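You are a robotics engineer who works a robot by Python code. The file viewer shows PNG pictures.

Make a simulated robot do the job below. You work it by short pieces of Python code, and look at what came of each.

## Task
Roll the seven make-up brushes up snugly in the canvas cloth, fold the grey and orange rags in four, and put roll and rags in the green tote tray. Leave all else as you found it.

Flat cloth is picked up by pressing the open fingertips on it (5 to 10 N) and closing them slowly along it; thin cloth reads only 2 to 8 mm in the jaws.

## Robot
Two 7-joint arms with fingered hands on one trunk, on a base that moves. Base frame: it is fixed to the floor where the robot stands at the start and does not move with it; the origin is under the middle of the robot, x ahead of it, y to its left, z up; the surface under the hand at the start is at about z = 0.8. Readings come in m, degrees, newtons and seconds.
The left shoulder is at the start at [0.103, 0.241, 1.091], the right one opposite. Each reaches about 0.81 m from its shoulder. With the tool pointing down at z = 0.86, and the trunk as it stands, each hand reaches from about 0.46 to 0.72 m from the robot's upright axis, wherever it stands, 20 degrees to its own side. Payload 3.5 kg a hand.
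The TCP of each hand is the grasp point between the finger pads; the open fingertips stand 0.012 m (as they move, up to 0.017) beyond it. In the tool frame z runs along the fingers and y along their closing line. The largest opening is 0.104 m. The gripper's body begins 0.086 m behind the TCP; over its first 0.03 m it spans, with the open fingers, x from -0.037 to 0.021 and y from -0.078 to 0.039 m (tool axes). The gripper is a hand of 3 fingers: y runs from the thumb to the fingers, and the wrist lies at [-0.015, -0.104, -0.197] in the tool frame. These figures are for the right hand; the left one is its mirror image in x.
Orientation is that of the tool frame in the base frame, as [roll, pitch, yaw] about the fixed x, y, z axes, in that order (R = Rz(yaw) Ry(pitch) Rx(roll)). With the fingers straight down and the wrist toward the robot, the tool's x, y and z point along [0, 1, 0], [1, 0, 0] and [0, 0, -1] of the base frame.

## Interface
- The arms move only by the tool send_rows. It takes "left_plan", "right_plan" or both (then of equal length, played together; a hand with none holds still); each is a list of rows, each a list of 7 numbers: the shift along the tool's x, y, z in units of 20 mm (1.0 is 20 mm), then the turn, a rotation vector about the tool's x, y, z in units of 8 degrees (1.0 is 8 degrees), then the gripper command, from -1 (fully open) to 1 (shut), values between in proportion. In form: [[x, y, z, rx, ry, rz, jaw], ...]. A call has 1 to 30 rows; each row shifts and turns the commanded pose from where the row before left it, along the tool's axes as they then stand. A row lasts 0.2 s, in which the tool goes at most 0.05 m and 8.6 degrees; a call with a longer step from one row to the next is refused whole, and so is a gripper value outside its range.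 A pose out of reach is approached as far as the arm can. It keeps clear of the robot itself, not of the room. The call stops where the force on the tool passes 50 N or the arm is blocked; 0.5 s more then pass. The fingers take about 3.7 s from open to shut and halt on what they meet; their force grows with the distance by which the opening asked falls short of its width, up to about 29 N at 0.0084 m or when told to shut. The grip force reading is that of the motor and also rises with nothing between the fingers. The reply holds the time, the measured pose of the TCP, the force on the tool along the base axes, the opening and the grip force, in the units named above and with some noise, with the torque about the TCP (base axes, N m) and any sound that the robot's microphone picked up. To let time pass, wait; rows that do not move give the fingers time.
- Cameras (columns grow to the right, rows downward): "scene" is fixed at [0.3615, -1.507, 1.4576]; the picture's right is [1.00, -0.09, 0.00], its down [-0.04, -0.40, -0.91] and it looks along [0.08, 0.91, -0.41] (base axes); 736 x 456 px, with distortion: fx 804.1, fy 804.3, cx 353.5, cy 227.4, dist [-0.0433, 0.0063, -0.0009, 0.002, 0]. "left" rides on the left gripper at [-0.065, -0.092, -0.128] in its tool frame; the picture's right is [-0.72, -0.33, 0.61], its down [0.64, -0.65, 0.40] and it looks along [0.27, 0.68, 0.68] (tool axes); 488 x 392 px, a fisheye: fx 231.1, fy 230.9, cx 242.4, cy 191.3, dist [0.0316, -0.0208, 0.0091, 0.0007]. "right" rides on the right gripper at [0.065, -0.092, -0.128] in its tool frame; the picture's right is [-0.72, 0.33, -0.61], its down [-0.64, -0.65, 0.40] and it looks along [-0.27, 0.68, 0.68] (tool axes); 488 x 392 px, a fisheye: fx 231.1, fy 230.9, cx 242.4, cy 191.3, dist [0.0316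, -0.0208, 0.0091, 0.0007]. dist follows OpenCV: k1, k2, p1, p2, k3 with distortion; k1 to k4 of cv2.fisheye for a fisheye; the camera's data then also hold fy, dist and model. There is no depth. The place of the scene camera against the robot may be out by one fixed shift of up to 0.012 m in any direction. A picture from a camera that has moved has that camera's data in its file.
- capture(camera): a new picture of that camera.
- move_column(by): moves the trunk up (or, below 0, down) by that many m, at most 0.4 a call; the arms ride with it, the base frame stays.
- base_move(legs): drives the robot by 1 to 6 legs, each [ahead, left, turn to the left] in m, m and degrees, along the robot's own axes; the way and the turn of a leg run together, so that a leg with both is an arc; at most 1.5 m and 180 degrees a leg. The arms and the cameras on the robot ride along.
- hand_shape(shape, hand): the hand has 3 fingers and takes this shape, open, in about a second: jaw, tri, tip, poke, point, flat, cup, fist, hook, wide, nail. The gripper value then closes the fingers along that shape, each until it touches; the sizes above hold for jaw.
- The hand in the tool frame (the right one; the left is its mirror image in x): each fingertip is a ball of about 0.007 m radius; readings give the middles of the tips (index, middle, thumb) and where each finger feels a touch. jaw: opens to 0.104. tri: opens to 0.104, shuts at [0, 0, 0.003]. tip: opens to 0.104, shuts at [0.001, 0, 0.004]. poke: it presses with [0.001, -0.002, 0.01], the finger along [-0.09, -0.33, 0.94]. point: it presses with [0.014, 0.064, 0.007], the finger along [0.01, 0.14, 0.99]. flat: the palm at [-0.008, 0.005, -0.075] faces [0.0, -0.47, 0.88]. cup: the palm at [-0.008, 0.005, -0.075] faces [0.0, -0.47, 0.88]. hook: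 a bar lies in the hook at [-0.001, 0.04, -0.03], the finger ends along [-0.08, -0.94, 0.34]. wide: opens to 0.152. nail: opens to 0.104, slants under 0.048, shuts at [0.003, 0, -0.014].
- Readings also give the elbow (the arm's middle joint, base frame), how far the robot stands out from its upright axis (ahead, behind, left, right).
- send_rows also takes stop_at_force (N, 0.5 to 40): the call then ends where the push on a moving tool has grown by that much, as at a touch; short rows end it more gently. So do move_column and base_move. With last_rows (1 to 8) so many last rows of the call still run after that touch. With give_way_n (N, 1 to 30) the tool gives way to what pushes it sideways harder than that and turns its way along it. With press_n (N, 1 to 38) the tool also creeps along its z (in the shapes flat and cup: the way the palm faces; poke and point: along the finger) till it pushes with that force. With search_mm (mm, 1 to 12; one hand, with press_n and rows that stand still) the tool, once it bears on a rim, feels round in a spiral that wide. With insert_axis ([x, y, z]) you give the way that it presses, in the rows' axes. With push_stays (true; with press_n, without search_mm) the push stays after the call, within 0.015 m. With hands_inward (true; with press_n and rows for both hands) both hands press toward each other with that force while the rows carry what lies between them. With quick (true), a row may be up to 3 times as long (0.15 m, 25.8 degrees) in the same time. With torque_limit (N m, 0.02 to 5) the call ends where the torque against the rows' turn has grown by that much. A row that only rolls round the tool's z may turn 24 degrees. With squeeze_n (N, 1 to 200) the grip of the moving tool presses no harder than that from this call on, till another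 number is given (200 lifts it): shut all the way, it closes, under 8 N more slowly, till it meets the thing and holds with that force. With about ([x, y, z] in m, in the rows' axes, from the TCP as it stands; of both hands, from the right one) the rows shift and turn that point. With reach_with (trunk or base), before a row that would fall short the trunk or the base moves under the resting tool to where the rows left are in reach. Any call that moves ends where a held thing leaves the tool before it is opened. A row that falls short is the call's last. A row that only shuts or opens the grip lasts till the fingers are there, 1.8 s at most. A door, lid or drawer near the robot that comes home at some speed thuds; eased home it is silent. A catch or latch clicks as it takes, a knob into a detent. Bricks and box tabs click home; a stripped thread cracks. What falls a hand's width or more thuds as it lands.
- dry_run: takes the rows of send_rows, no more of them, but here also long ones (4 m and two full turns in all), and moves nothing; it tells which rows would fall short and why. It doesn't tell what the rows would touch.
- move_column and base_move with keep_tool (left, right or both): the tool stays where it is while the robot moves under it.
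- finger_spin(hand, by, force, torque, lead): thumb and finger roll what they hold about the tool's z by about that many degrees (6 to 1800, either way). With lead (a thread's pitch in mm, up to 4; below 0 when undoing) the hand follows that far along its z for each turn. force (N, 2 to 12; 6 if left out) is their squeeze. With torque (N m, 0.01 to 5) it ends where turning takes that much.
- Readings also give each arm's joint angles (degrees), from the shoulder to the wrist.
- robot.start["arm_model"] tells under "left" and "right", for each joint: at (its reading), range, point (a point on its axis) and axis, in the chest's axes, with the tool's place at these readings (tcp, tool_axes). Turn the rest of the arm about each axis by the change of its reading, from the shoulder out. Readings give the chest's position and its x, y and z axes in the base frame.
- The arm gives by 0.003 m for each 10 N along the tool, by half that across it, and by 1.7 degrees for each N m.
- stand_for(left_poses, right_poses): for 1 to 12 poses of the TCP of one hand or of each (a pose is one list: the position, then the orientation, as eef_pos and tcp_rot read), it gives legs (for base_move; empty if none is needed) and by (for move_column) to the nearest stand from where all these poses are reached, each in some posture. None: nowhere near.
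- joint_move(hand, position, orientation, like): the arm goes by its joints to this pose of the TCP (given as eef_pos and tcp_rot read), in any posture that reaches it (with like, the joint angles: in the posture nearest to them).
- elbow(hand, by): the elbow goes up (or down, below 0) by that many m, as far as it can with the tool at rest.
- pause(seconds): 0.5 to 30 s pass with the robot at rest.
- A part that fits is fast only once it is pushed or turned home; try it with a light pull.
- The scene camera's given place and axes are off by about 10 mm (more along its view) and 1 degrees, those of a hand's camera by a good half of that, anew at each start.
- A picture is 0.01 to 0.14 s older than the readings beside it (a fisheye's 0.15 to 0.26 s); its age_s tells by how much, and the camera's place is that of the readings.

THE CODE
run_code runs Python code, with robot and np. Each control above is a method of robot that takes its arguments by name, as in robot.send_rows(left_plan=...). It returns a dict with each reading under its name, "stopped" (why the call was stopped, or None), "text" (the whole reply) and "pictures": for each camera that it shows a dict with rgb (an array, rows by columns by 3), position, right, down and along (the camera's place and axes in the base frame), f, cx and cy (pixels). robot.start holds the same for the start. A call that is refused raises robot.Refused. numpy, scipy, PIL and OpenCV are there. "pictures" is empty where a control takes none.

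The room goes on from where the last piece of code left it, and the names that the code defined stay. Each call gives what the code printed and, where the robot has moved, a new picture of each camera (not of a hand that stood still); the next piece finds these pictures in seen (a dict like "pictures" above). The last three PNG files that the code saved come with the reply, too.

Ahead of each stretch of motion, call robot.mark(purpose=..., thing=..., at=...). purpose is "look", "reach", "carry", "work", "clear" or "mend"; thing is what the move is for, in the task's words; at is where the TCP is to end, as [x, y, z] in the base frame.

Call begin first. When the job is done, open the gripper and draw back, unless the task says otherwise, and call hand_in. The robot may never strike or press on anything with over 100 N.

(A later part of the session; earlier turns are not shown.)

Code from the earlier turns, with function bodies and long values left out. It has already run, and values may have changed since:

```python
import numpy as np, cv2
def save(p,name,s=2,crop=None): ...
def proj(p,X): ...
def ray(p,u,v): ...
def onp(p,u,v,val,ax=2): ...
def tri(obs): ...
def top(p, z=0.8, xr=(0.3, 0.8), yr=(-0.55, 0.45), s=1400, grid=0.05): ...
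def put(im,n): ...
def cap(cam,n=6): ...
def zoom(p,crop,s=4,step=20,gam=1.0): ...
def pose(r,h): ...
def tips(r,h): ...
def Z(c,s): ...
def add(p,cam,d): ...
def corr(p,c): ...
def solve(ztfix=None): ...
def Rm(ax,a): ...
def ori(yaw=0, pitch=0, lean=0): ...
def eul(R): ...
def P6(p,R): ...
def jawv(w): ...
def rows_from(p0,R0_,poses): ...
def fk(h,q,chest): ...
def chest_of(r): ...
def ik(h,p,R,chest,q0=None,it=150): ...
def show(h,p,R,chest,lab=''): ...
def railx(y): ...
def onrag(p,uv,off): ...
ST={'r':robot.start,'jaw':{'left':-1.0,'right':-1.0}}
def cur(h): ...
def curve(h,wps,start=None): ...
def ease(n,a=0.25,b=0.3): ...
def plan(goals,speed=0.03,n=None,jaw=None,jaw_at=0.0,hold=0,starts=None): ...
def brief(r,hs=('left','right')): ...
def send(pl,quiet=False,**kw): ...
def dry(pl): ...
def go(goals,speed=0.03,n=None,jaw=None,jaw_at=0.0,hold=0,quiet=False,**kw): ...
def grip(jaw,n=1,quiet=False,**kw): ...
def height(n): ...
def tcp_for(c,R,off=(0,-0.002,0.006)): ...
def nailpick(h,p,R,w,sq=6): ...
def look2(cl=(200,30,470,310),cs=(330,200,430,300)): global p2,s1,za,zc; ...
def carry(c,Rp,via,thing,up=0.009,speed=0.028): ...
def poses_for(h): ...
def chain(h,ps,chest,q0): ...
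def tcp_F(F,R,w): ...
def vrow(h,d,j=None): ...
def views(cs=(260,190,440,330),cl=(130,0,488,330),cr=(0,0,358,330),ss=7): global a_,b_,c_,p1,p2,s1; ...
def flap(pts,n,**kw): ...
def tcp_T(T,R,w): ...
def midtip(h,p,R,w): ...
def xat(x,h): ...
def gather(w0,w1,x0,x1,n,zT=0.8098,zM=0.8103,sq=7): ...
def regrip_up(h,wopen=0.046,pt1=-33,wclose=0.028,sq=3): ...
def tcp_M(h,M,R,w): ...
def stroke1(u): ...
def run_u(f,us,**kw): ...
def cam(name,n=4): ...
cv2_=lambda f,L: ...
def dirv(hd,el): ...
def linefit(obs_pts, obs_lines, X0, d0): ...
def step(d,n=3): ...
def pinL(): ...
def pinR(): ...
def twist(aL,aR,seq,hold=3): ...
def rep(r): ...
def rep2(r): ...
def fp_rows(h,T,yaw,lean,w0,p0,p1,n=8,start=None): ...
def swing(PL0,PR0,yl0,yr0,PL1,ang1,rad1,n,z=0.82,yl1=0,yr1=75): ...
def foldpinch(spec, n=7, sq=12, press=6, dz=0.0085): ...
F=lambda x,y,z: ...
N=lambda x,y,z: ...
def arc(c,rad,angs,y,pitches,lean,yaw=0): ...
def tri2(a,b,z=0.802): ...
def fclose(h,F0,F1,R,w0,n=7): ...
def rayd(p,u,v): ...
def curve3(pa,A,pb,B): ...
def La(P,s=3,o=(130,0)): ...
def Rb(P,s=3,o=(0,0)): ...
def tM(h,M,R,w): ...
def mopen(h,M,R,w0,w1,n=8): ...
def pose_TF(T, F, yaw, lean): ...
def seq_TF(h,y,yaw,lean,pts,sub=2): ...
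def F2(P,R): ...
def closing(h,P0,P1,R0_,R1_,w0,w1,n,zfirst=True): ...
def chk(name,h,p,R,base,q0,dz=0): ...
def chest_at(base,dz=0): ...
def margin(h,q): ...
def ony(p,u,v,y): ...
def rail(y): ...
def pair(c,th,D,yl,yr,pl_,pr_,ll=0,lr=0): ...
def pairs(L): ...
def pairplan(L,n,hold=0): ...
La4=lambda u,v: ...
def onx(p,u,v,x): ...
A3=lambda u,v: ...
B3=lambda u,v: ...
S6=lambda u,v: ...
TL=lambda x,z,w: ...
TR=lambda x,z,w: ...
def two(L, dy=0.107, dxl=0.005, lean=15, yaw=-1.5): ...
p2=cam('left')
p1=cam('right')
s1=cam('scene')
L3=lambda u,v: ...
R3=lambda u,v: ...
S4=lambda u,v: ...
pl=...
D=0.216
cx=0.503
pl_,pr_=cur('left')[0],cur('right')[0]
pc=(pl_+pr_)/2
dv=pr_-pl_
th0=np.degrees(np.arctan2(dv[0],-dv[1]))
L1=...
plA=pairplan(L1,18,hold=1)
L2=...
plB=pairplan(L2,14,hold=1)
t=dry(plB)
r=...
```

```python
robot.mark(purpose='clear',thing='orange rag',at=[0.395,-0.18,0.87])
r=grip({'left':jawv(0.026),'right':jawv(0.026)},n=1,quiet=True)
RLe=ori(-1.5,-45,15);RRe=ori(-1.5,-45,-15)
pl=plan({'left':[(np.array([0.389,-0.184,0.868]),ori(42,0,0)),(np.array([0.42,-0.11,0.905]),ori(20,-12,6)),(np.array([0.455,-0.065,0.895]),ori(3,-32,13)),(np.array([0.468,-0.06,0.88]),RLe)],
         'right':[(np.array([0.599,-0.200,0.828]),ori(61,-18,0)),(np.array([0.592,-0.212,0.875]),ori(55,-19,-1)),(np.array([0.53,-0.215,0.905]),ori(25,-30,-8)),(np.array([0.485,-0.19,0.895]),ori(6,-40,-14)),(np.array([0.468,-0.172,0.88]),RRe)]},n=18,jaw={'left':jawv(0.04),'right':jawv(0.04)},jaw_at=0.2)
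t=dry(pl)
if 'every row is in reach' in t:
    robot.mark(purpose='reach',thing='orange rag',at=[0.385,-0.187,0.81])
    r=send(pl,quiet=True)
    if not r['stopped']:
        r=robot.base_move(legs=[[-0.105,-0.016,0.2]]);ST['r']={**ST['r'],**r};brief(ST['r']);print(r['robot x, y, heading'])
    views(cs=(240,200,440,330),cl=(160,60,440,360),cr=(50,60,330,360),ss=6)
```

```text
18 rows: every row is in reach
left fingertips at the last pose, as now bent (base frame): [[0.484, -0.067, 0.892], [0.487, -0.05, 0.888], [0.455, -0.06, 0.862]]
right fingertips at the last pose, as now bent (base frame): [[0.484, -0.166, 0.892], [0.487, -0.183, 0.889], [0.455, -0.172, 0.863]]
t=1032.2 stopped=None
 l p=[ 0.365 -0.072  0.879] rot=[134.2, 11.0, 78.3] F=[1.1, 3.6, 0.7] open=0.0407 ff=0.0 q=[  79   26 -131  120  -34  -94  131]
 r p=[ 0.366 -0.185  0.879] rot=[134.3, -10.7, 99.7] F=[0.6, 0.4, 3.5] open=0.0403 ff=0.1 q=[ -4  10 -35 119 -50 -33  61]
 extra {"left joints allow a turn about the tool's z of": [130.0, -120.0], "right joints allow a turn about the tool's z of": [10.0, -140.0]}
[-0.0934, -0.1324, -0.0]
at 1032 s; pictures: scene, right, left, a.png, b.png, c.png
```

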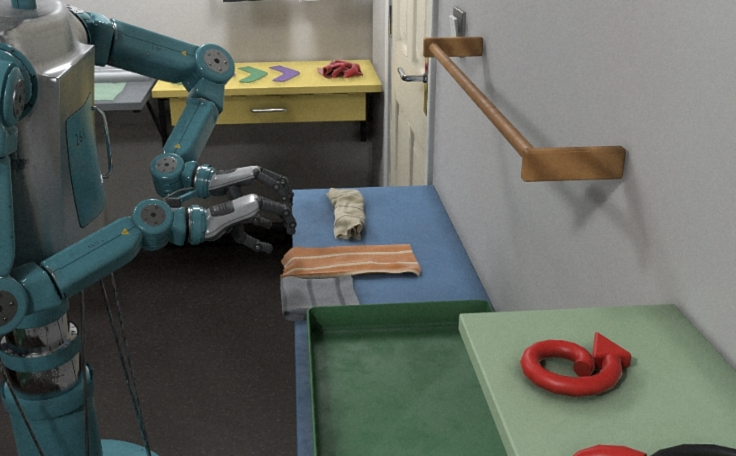

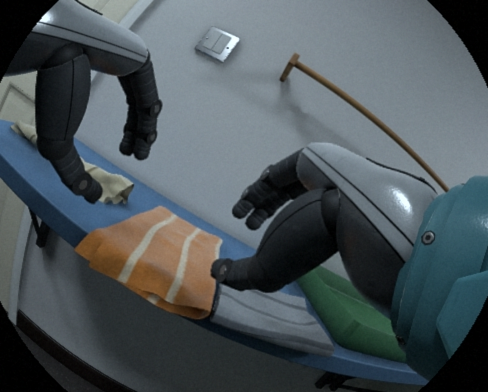

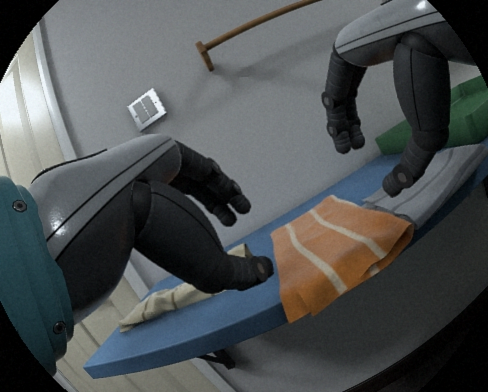

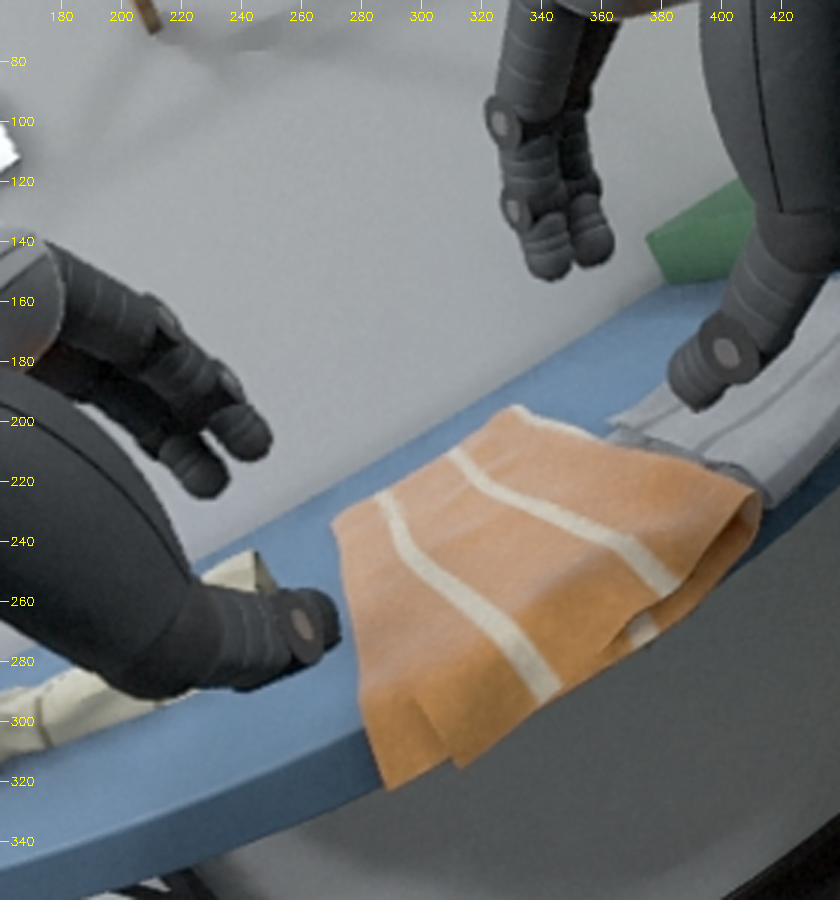

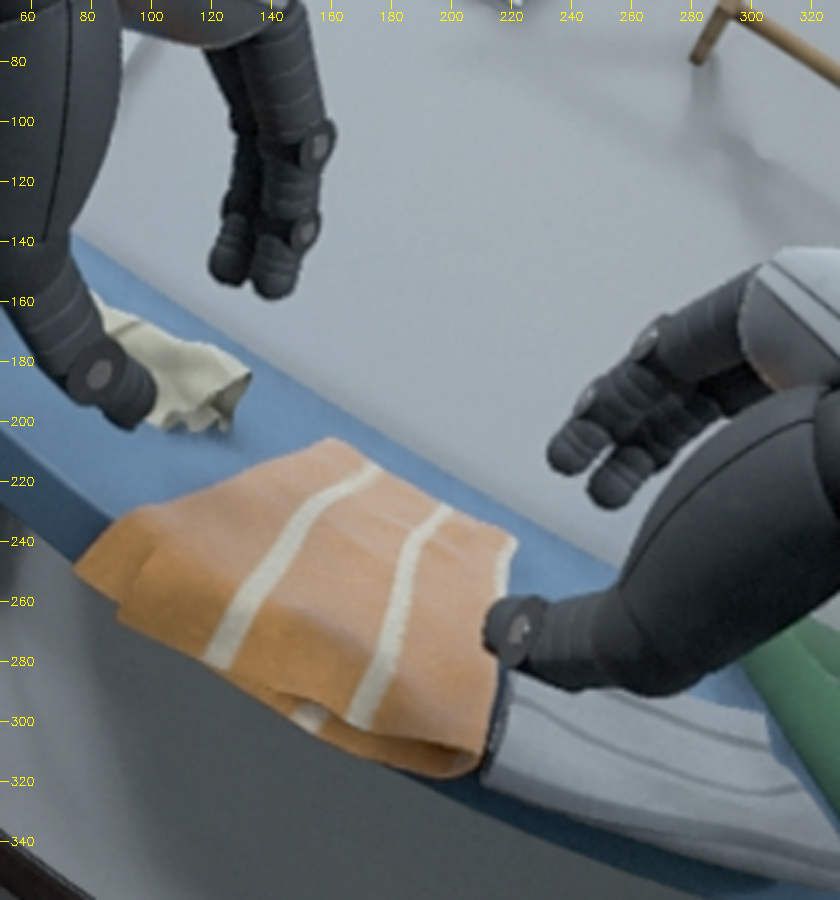

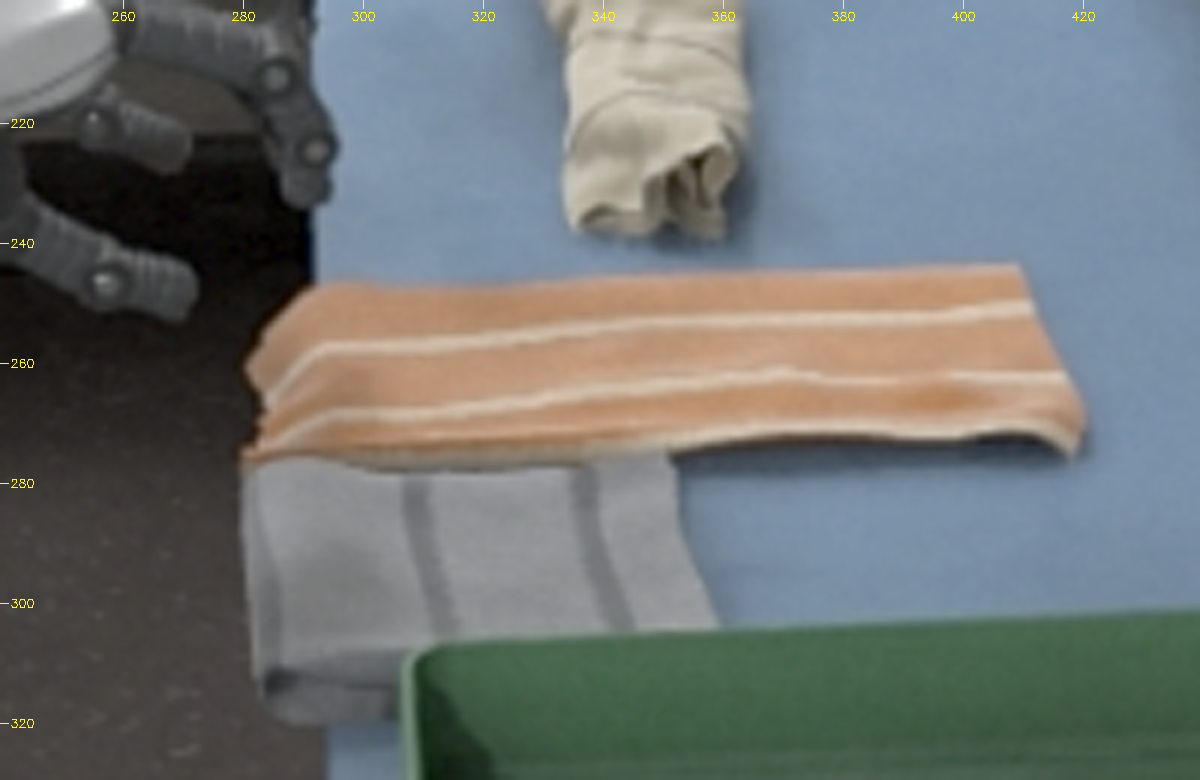

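```python
A3=lambda u,v:(p2,160+u/3-0.5,60+v/3-0.5);B3=lambda u,v:(p1,50+u/3-0.5,60+v/3-0.5);S6=lambda u,v:(s1,240+u/6-0.5,200+v/6-0.5)
for nm,obs in (('bottom corner L',[A3(388,791),B3(73,570)]),('top corner L',[A3(460,769),B3(117,619)]),('top stripe1',[A3(549,696),B3(216,664)]),('top stripe2',[A3(673,592),B3(358,724)]),('bot stripe2',[A3(647,642),B3(305,727)]),('fold top',[A3(753,492),B3(478,748)]),('fold low',[A3(757,533),B3(450,777)]),('far left',[A3(331,523),S6(1020,264)]),('far right',[A3(519,404),S6(1080,425)]),('grey corner',[A3(770,505),B3(483,782)])):
    X,e=tri(obs);print(nm,X,np.round(np.array(e).ravel(),1))
print('table edge',onp(p2,*A3(360,708)[1:],0.8),onp(p1,*B3(110,520)[1:],0.8))
put(top(p2,0.805,(0.34,0.68),(-0.26,0.0),3000,0.02),'a.png');put(top(p1,0.805,(0.34,0.68),(-0.26,0.0),3000,0.02),'b.png')
```

```text
bottom corner L [ 0.376 -0.062  0.785] [ 0.6  1.1  0.6 -1. ]
top corner L [ 0.373 -0.084  0.783] [ 0.7  1.3  0.7 -1.1]
top stripe1 [ 0.38  -0.118  0.784] [ 0.7  1.2  0.7 -1.1]
top stripe2 [ 0.379 -0.166  0.792] [ 0.5  0.9  0.6 -0.8]
bot stripe2 [ 0.378 -0.152  0.782] [ 0.7  1.3  0.8 -1.2]
fold top [ 0.371 -0.199  0.809] [ 0.4  0.8  0.5 -0.7]
fold low [ 0.374 -0.198  0.793] [ 0.7  1.3  0.8 -1.2]
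far left [ 0.625 -0.075  0.803] [ 0.3  0.3  0.1 -0.4]
far right [ 0.619 -0.214  0.81 ] [-0.6 -0.5 -0.2  0.8]
grey corner [ 0.378 -0.208  0.795] [ 1.1  1.8  1.  -1.8]
table edge [ 0.408 -0.064  0.8  ] [ 0.39  -0.063  0.8  ]
at 1032 s; pictures: a.png, b.png
```

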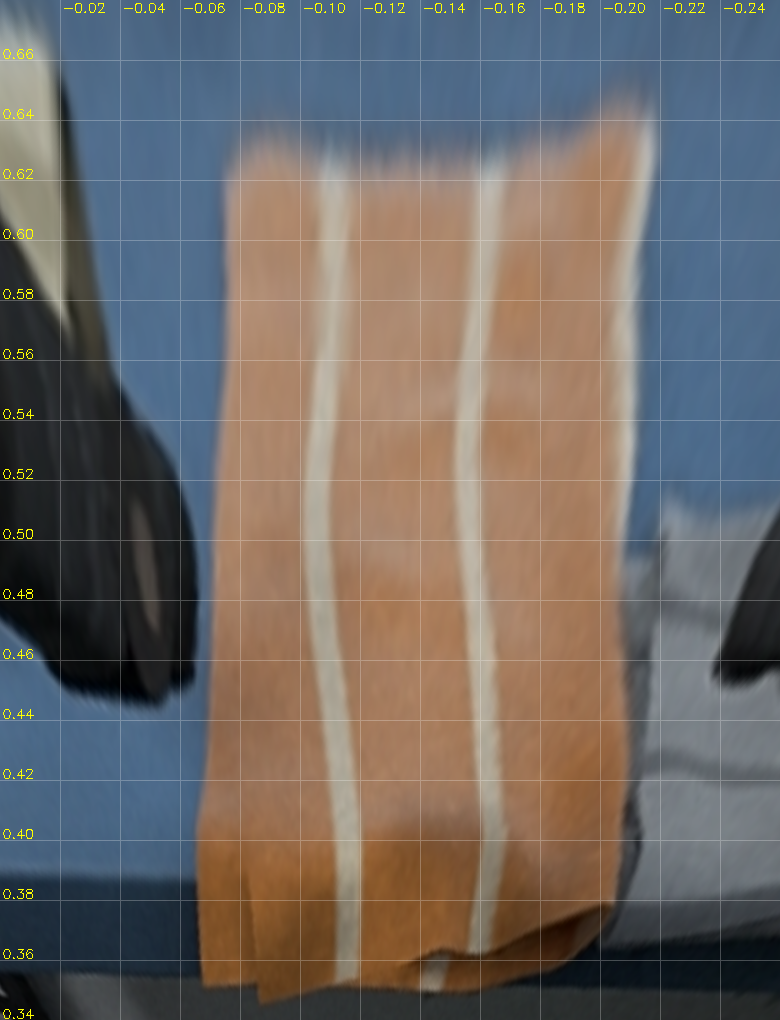

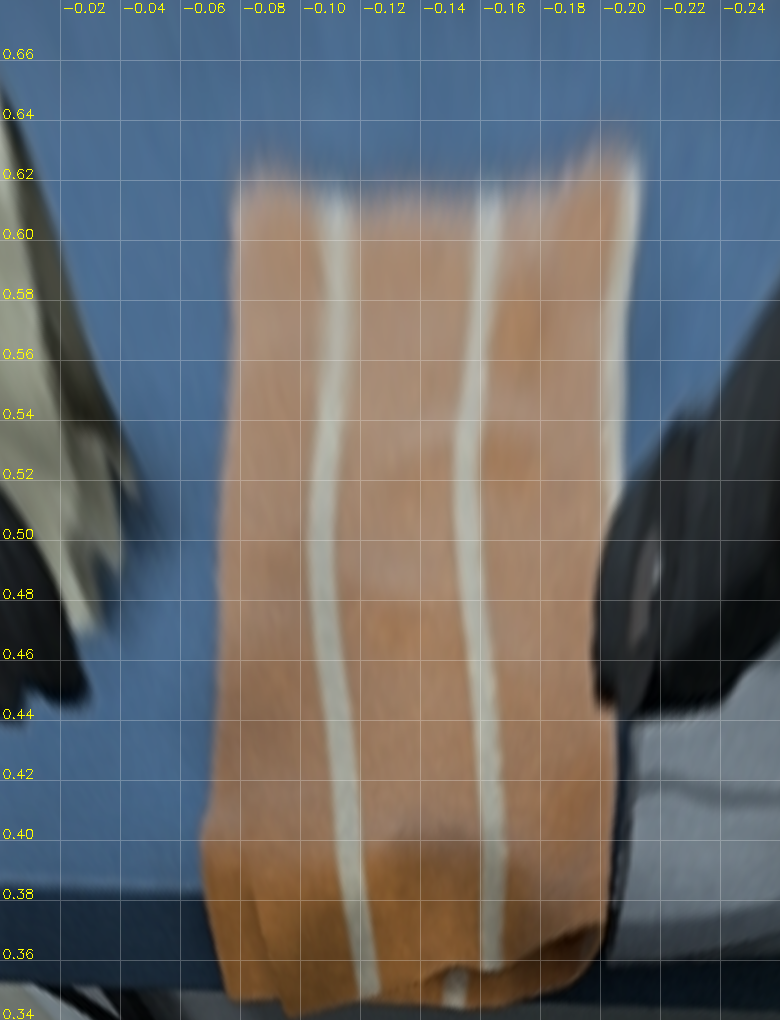

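```python
import time
print(cur('left'), cur('right'))
views()
```

```text
(array([ 0.365, -0.072,  0.879]), array([[ 0.199,  0.71 ,  0.675],
       [ 0.961, -0.007, -0.276],
       [-0.191,  0.704, -0.684]])) (array([ 0.366, -0.185,  0.879]), array([[-0.166,  0.711,  0.684],
       [ 0.969, -0.013,  0.248],
       [ 0.186,  0.703, -0.686]]))
at 1032 s; pictures: a.png, b.png, c.png
```

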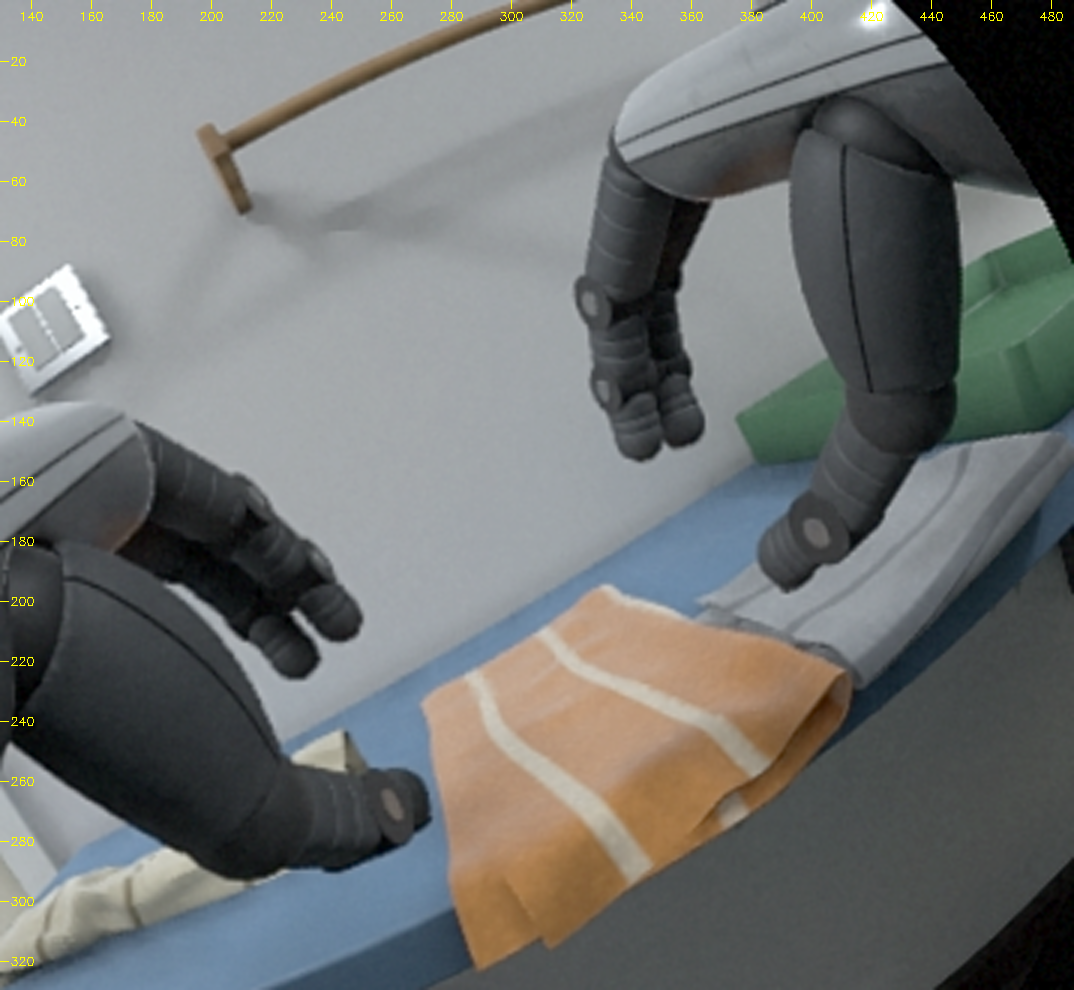

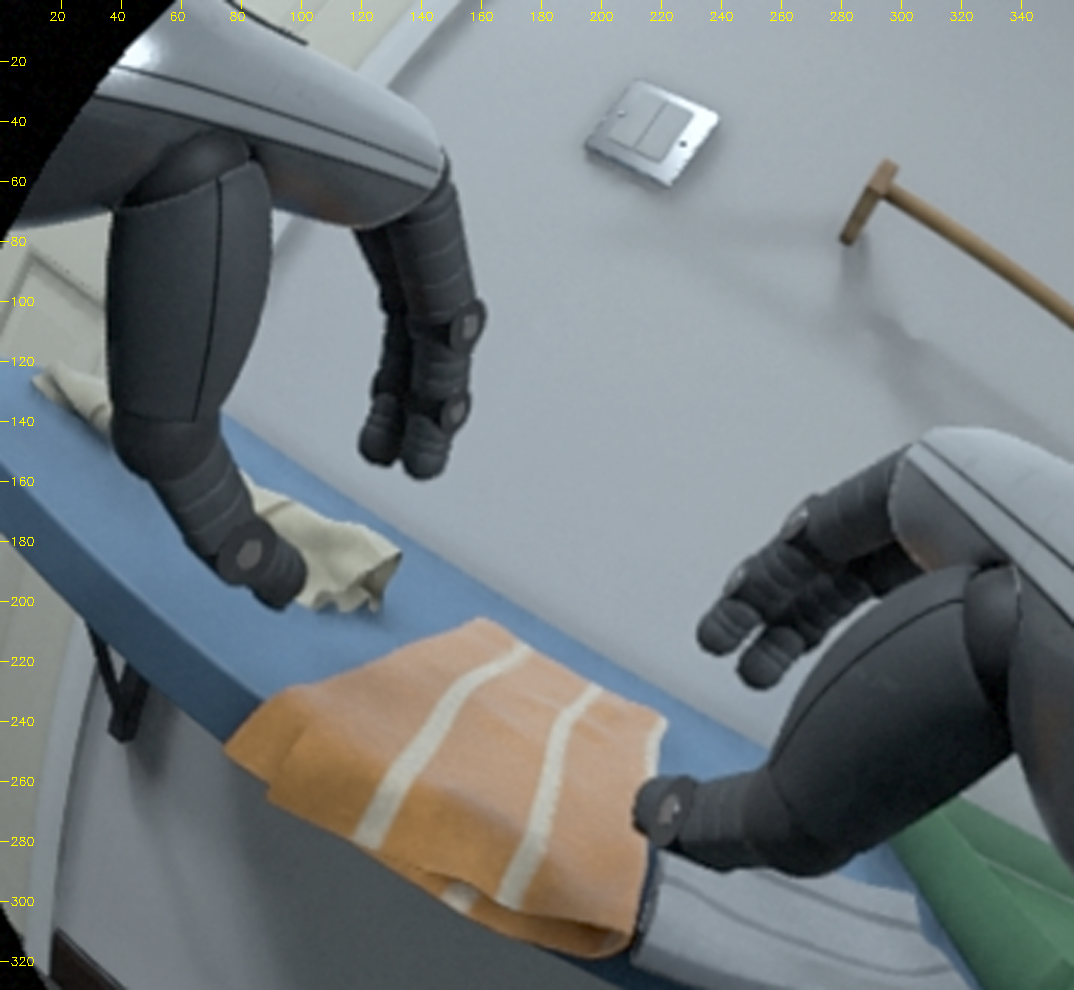

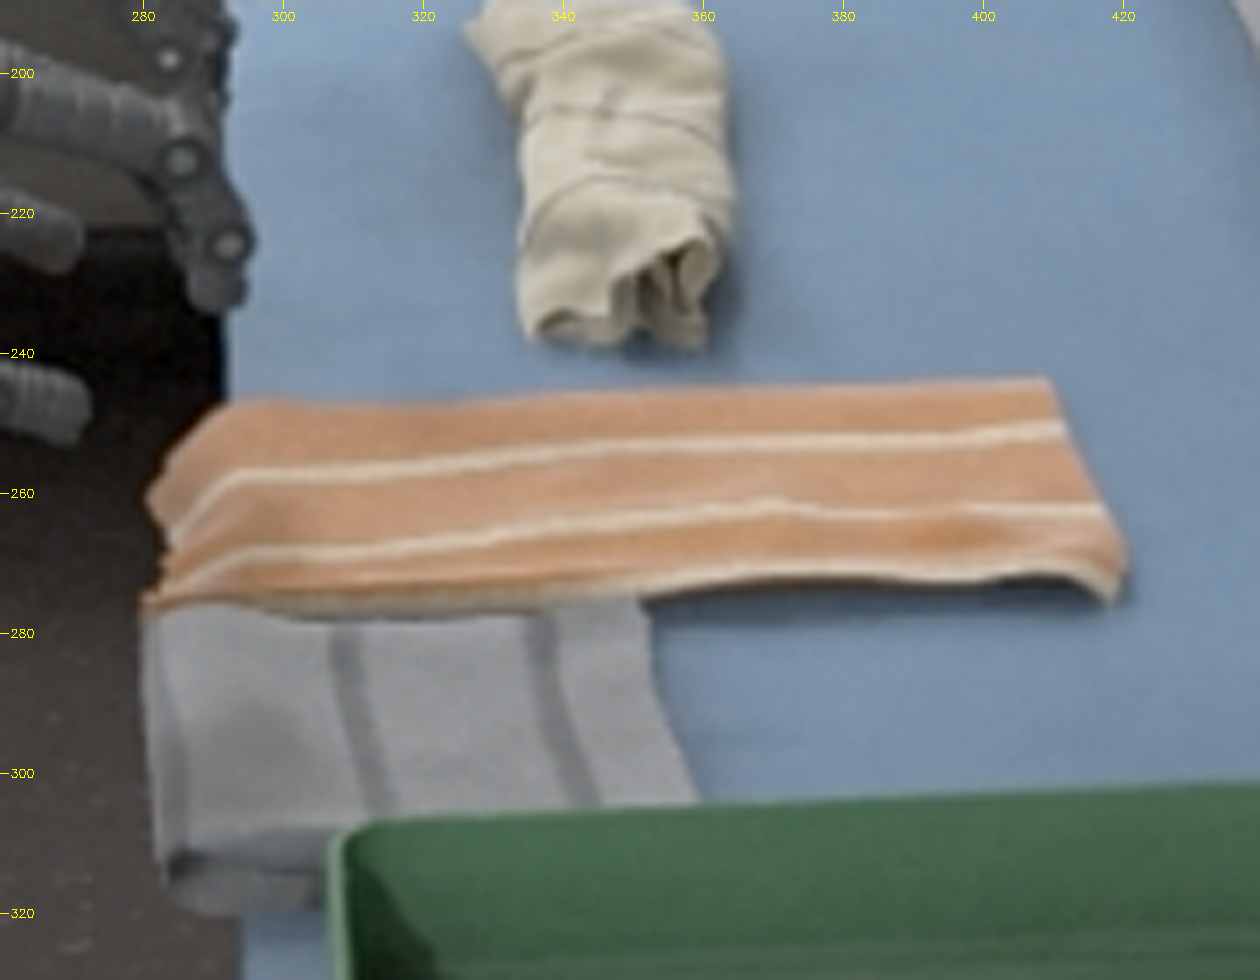

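```python
yl,yr=-0.091,-0.189
RLe,RRe=ori(-1.5,-55,18),ori(-1.5,-55,-18)
edge=lambda y:0.397+0.026*y
w=0.04
gL=[(tcp_T((edge(yl)-0.048,yl,0.795),ori(-1.5,-52,17),w),ori(-1.5,-52,17)),(tcp_T((edge(yl)-0.034,yl,0.769),RLe,w),RLe),(tcp_T((edge(yl)-0.011,yl,0.769),RLe,w),RLe)]
gR=[(tcp_T((edge(yr)-0.048,yr,0.795),ori(-1.5,-52,-17),w),ori(-1.5,-52,-17)),(tcp_T((edge(yr)-0.034,yr,0.771),RRe,w),RRe),(tcp_T((edge(yr)-0.011,yr,0.771),RRe,w),RRe)]
print(gL[-1][0],gR[-1][0])
pl=plan({'left':gL,'right':gR},speed=0.014,hold=1)
d=dry(pl);print(len(pl['left_plan']),d[:600])
if 'every row is in reach' in d:
    robot.mark(purpose='reach',thing='orange rag',at=[float(v) for v in gL[-1][0]])
    r=send(pl,stop_at_force=8)
    print(tips(r,'left'),tips(r,'right'))
    views()
```

```text
[ 0.397 -0.091  0.793] [ 0.395 -0.19   0.795]
12 rows: every row is in reach
left fingertips at the last pose, as now bent (base frame): [[0.414, -0.098, 0.814], [0.418, -0.082, 0.811], [0.383, -0.091, 0.768]]
right fingertips at the last pose, as now bent (base frame): [[0.411, -0.184, 0.816], [0.415, -0.2, 0.813], [0.381, -0.189, 0.77]]
12 every row is in reach
left fingertips at the last pose, as now bent (base frame): [[0.414, -0.098, 0.814], [0.418, -0.082, 0.811], [0.383, -0.091, 0.768]]
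right fingertips at the last pose, as now bent (base frame): [[0.411, -0.184, 0.816], [0.415, -0.2, 0.813], [0.381, -0.189, 0.77]]
t=1037.3 stopped=None
 l p=[ 0.397 -0.09   0.792] rot=[123.6, 10.1, 73.7] F=[1.9, 4.0, 0.9] open=0.0407 ff=0.1 q=[  58   22 -121   87  -57  -83  140]
 r p=[ 0.394 -0.191  0.795] rot=[123.6, -10.1, 103.4] F=[0.8, -0.3, 4.0] open=0.0403 ff=0.0 q=[   6   15  -43   89 -107  -33  129]
 extra {"left joints allow a turn about the tool's z of": [130.0, -140.0], "right joints allow a turn about the tool's z of": [40.0, -300.0]}
[[ 0.414 -0.099  0.814]
 [ 0.419 -0.083  0.811]
 [ 0.383 -0.092  0.768]] [[ 0.411 -0.184  0.815]
 [ 0.416 -0.2    0.813]
 [ 0.381 -0.19   0.77 ]]
at 1037 s; pictures: scene, right, left, a.png, b.png, c.png
```

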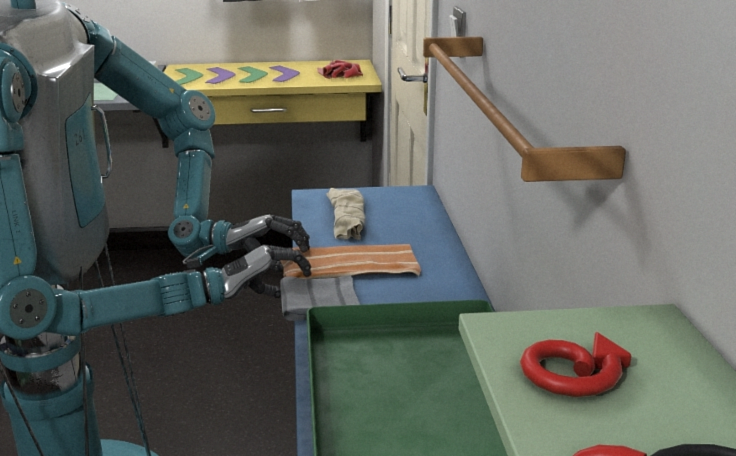

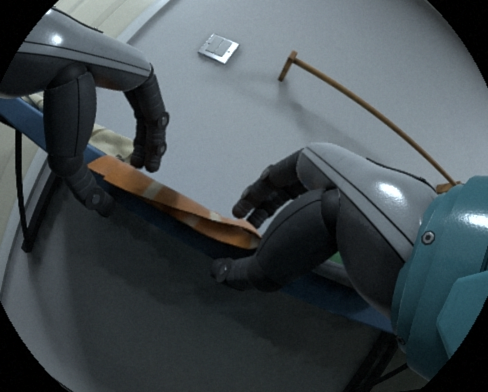

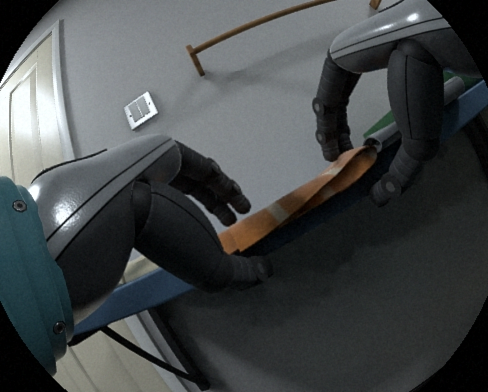

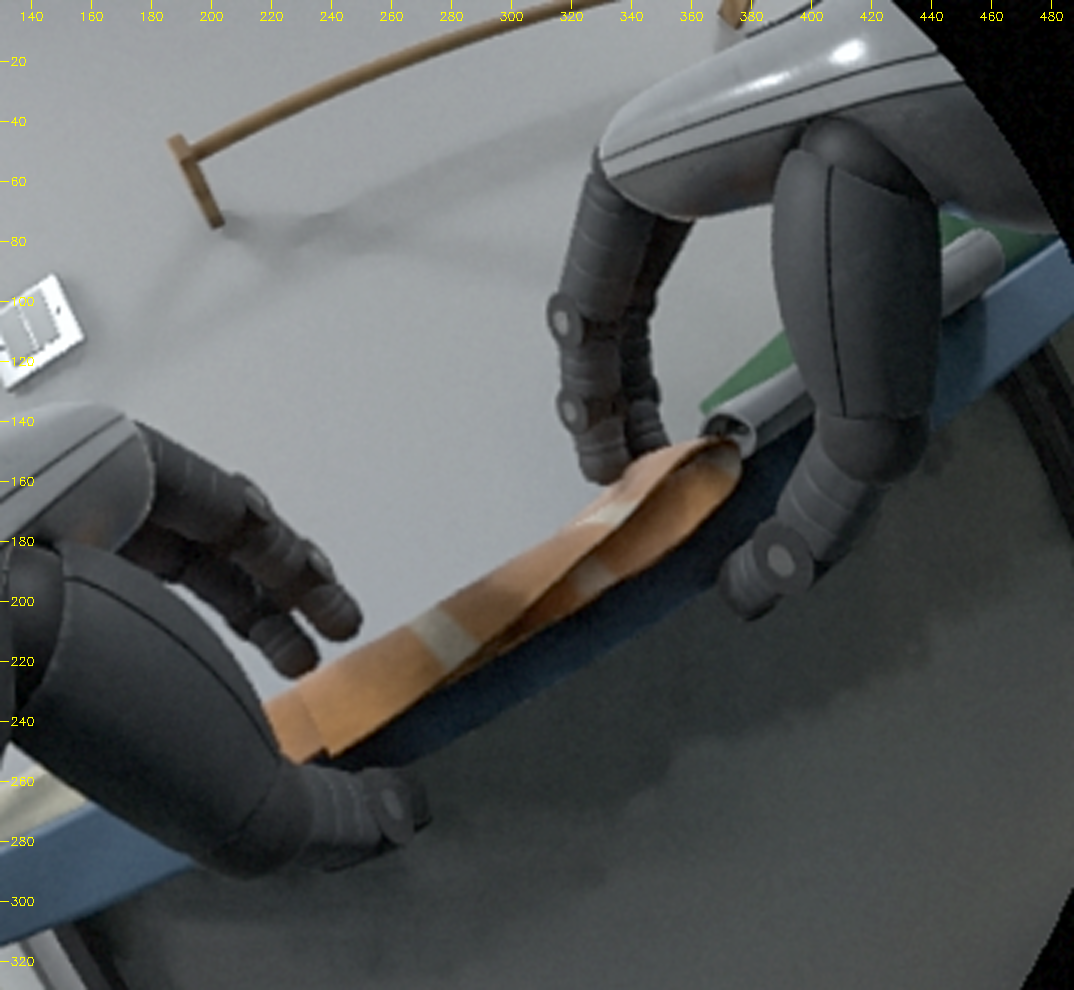

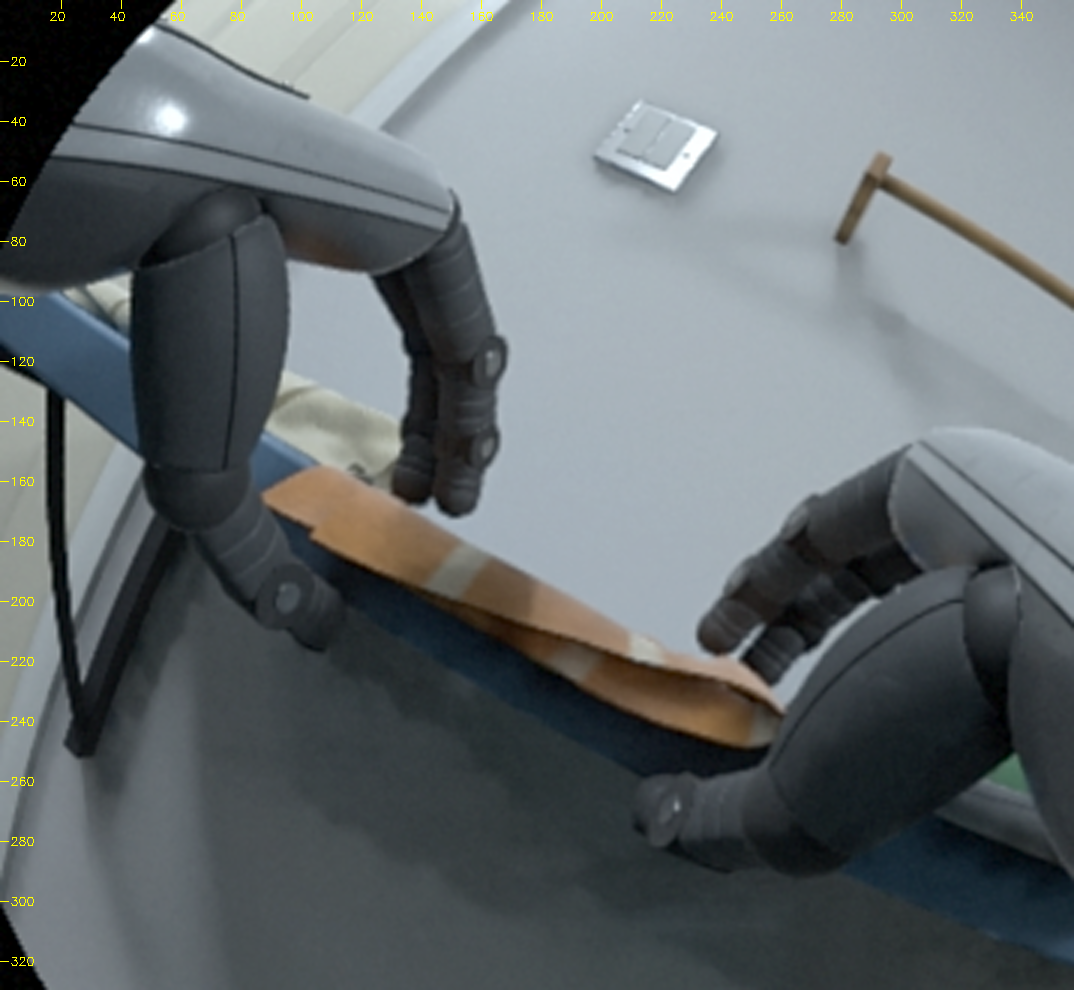

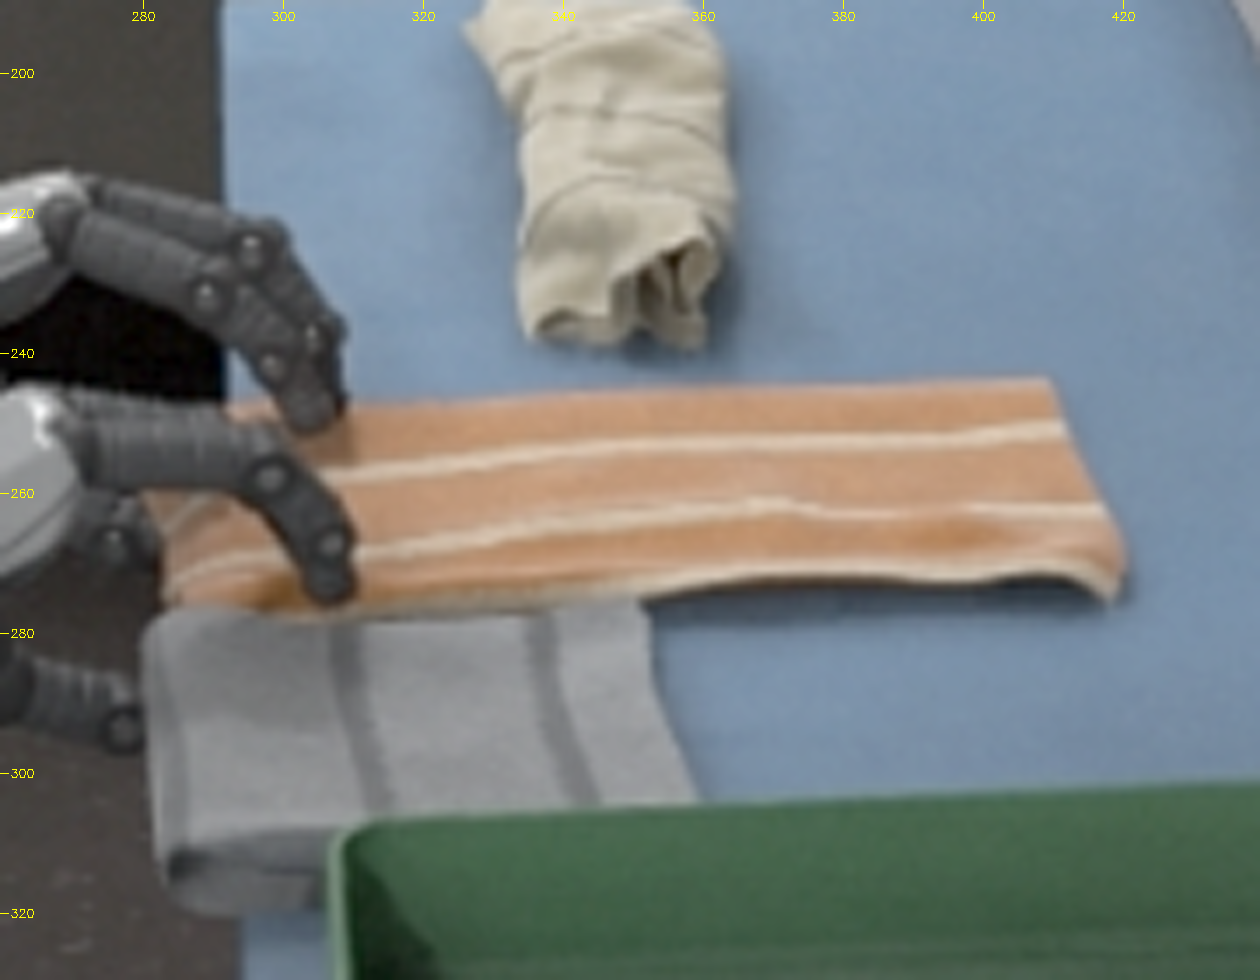

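```python
def edge_close(h,y,R,z0,z1=0.803,w0=0.04,n=8,dx=-0.011):
    ps=[]
    for i in range(1,n+1):
        u=i/n;w=w0*(1-u)
        ps.append((tcp_T((edge(y)+dx,y,z0+(z1-z0)*min(1,u*1.1)),R,w),R,jawv(w) if i<n else 1.0))
    return ps+[ps[-1]]*2
pl={'left_plan':rows_from(*cur('left'),edge_close('left',yl,RLe,0.769)),'right_plan':rows_from(*cur('right'),edge_close('right',yr,RRe,0.771,z1=0.804))}
d=dry(pl)
if 'every row is in reach' in d:
    r=send(pl,squeeze_n=12)
    print(tips(r,'left'),tips(r,'right'))
    views()
```

```text
10 rows: every row is in reach
left fingertips at the last pose, as now bent (base frame): [[0.402, -0.097, 0.831], [0.407, -0.081, 0.828], [0.371, -0.091, 0.786]]
right fingertips at the last pose, as now bent (base frame): [[0.4, -0.183, 0.832], [0.404, -0.2, 0.829], [0.369, -0.189, 0.787]]
t=1039.8 stopped=None
 l p=[ 0.385 -0.09   0.811] rot=[123.5, 10.1, 73.6] F=[2.0, 3.2, 3.3] open=0.0000 ff=11.9 q=[  59   24 -122   94  -56  -85  136]
 r p=[ 0.383 -0.19   0.812] rot=[123.6, -10.1, 103.3] F=[1.4, 0.4, 4.5] open=0.0000 ff=9.3 q=[   2   15  -41   95 -104  -31  124]
 extra {'left_mean force': [1.99, 3.5, 2.37], 'right_mean force': [1.24, 0.23, 4.39], "left joints allow a turn about the tool's z of": [130.0, -140.0], "right joints allow a turn about the tool's z of": [30.0, -300.0]}
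[[ 0.387 -0.096  0.812]
 [ 0.394 -0.081  0.808]
 [ 0.382 -0.092  0.8  ]] [[ 0.388 -0.183  0.814]
 [ 0.391 -0.198  0.81 ]
 [ 0.38  -0.188  0.801]]
at 1040 s; pictures: scene, right, left, a.png, b.png, c.png
```

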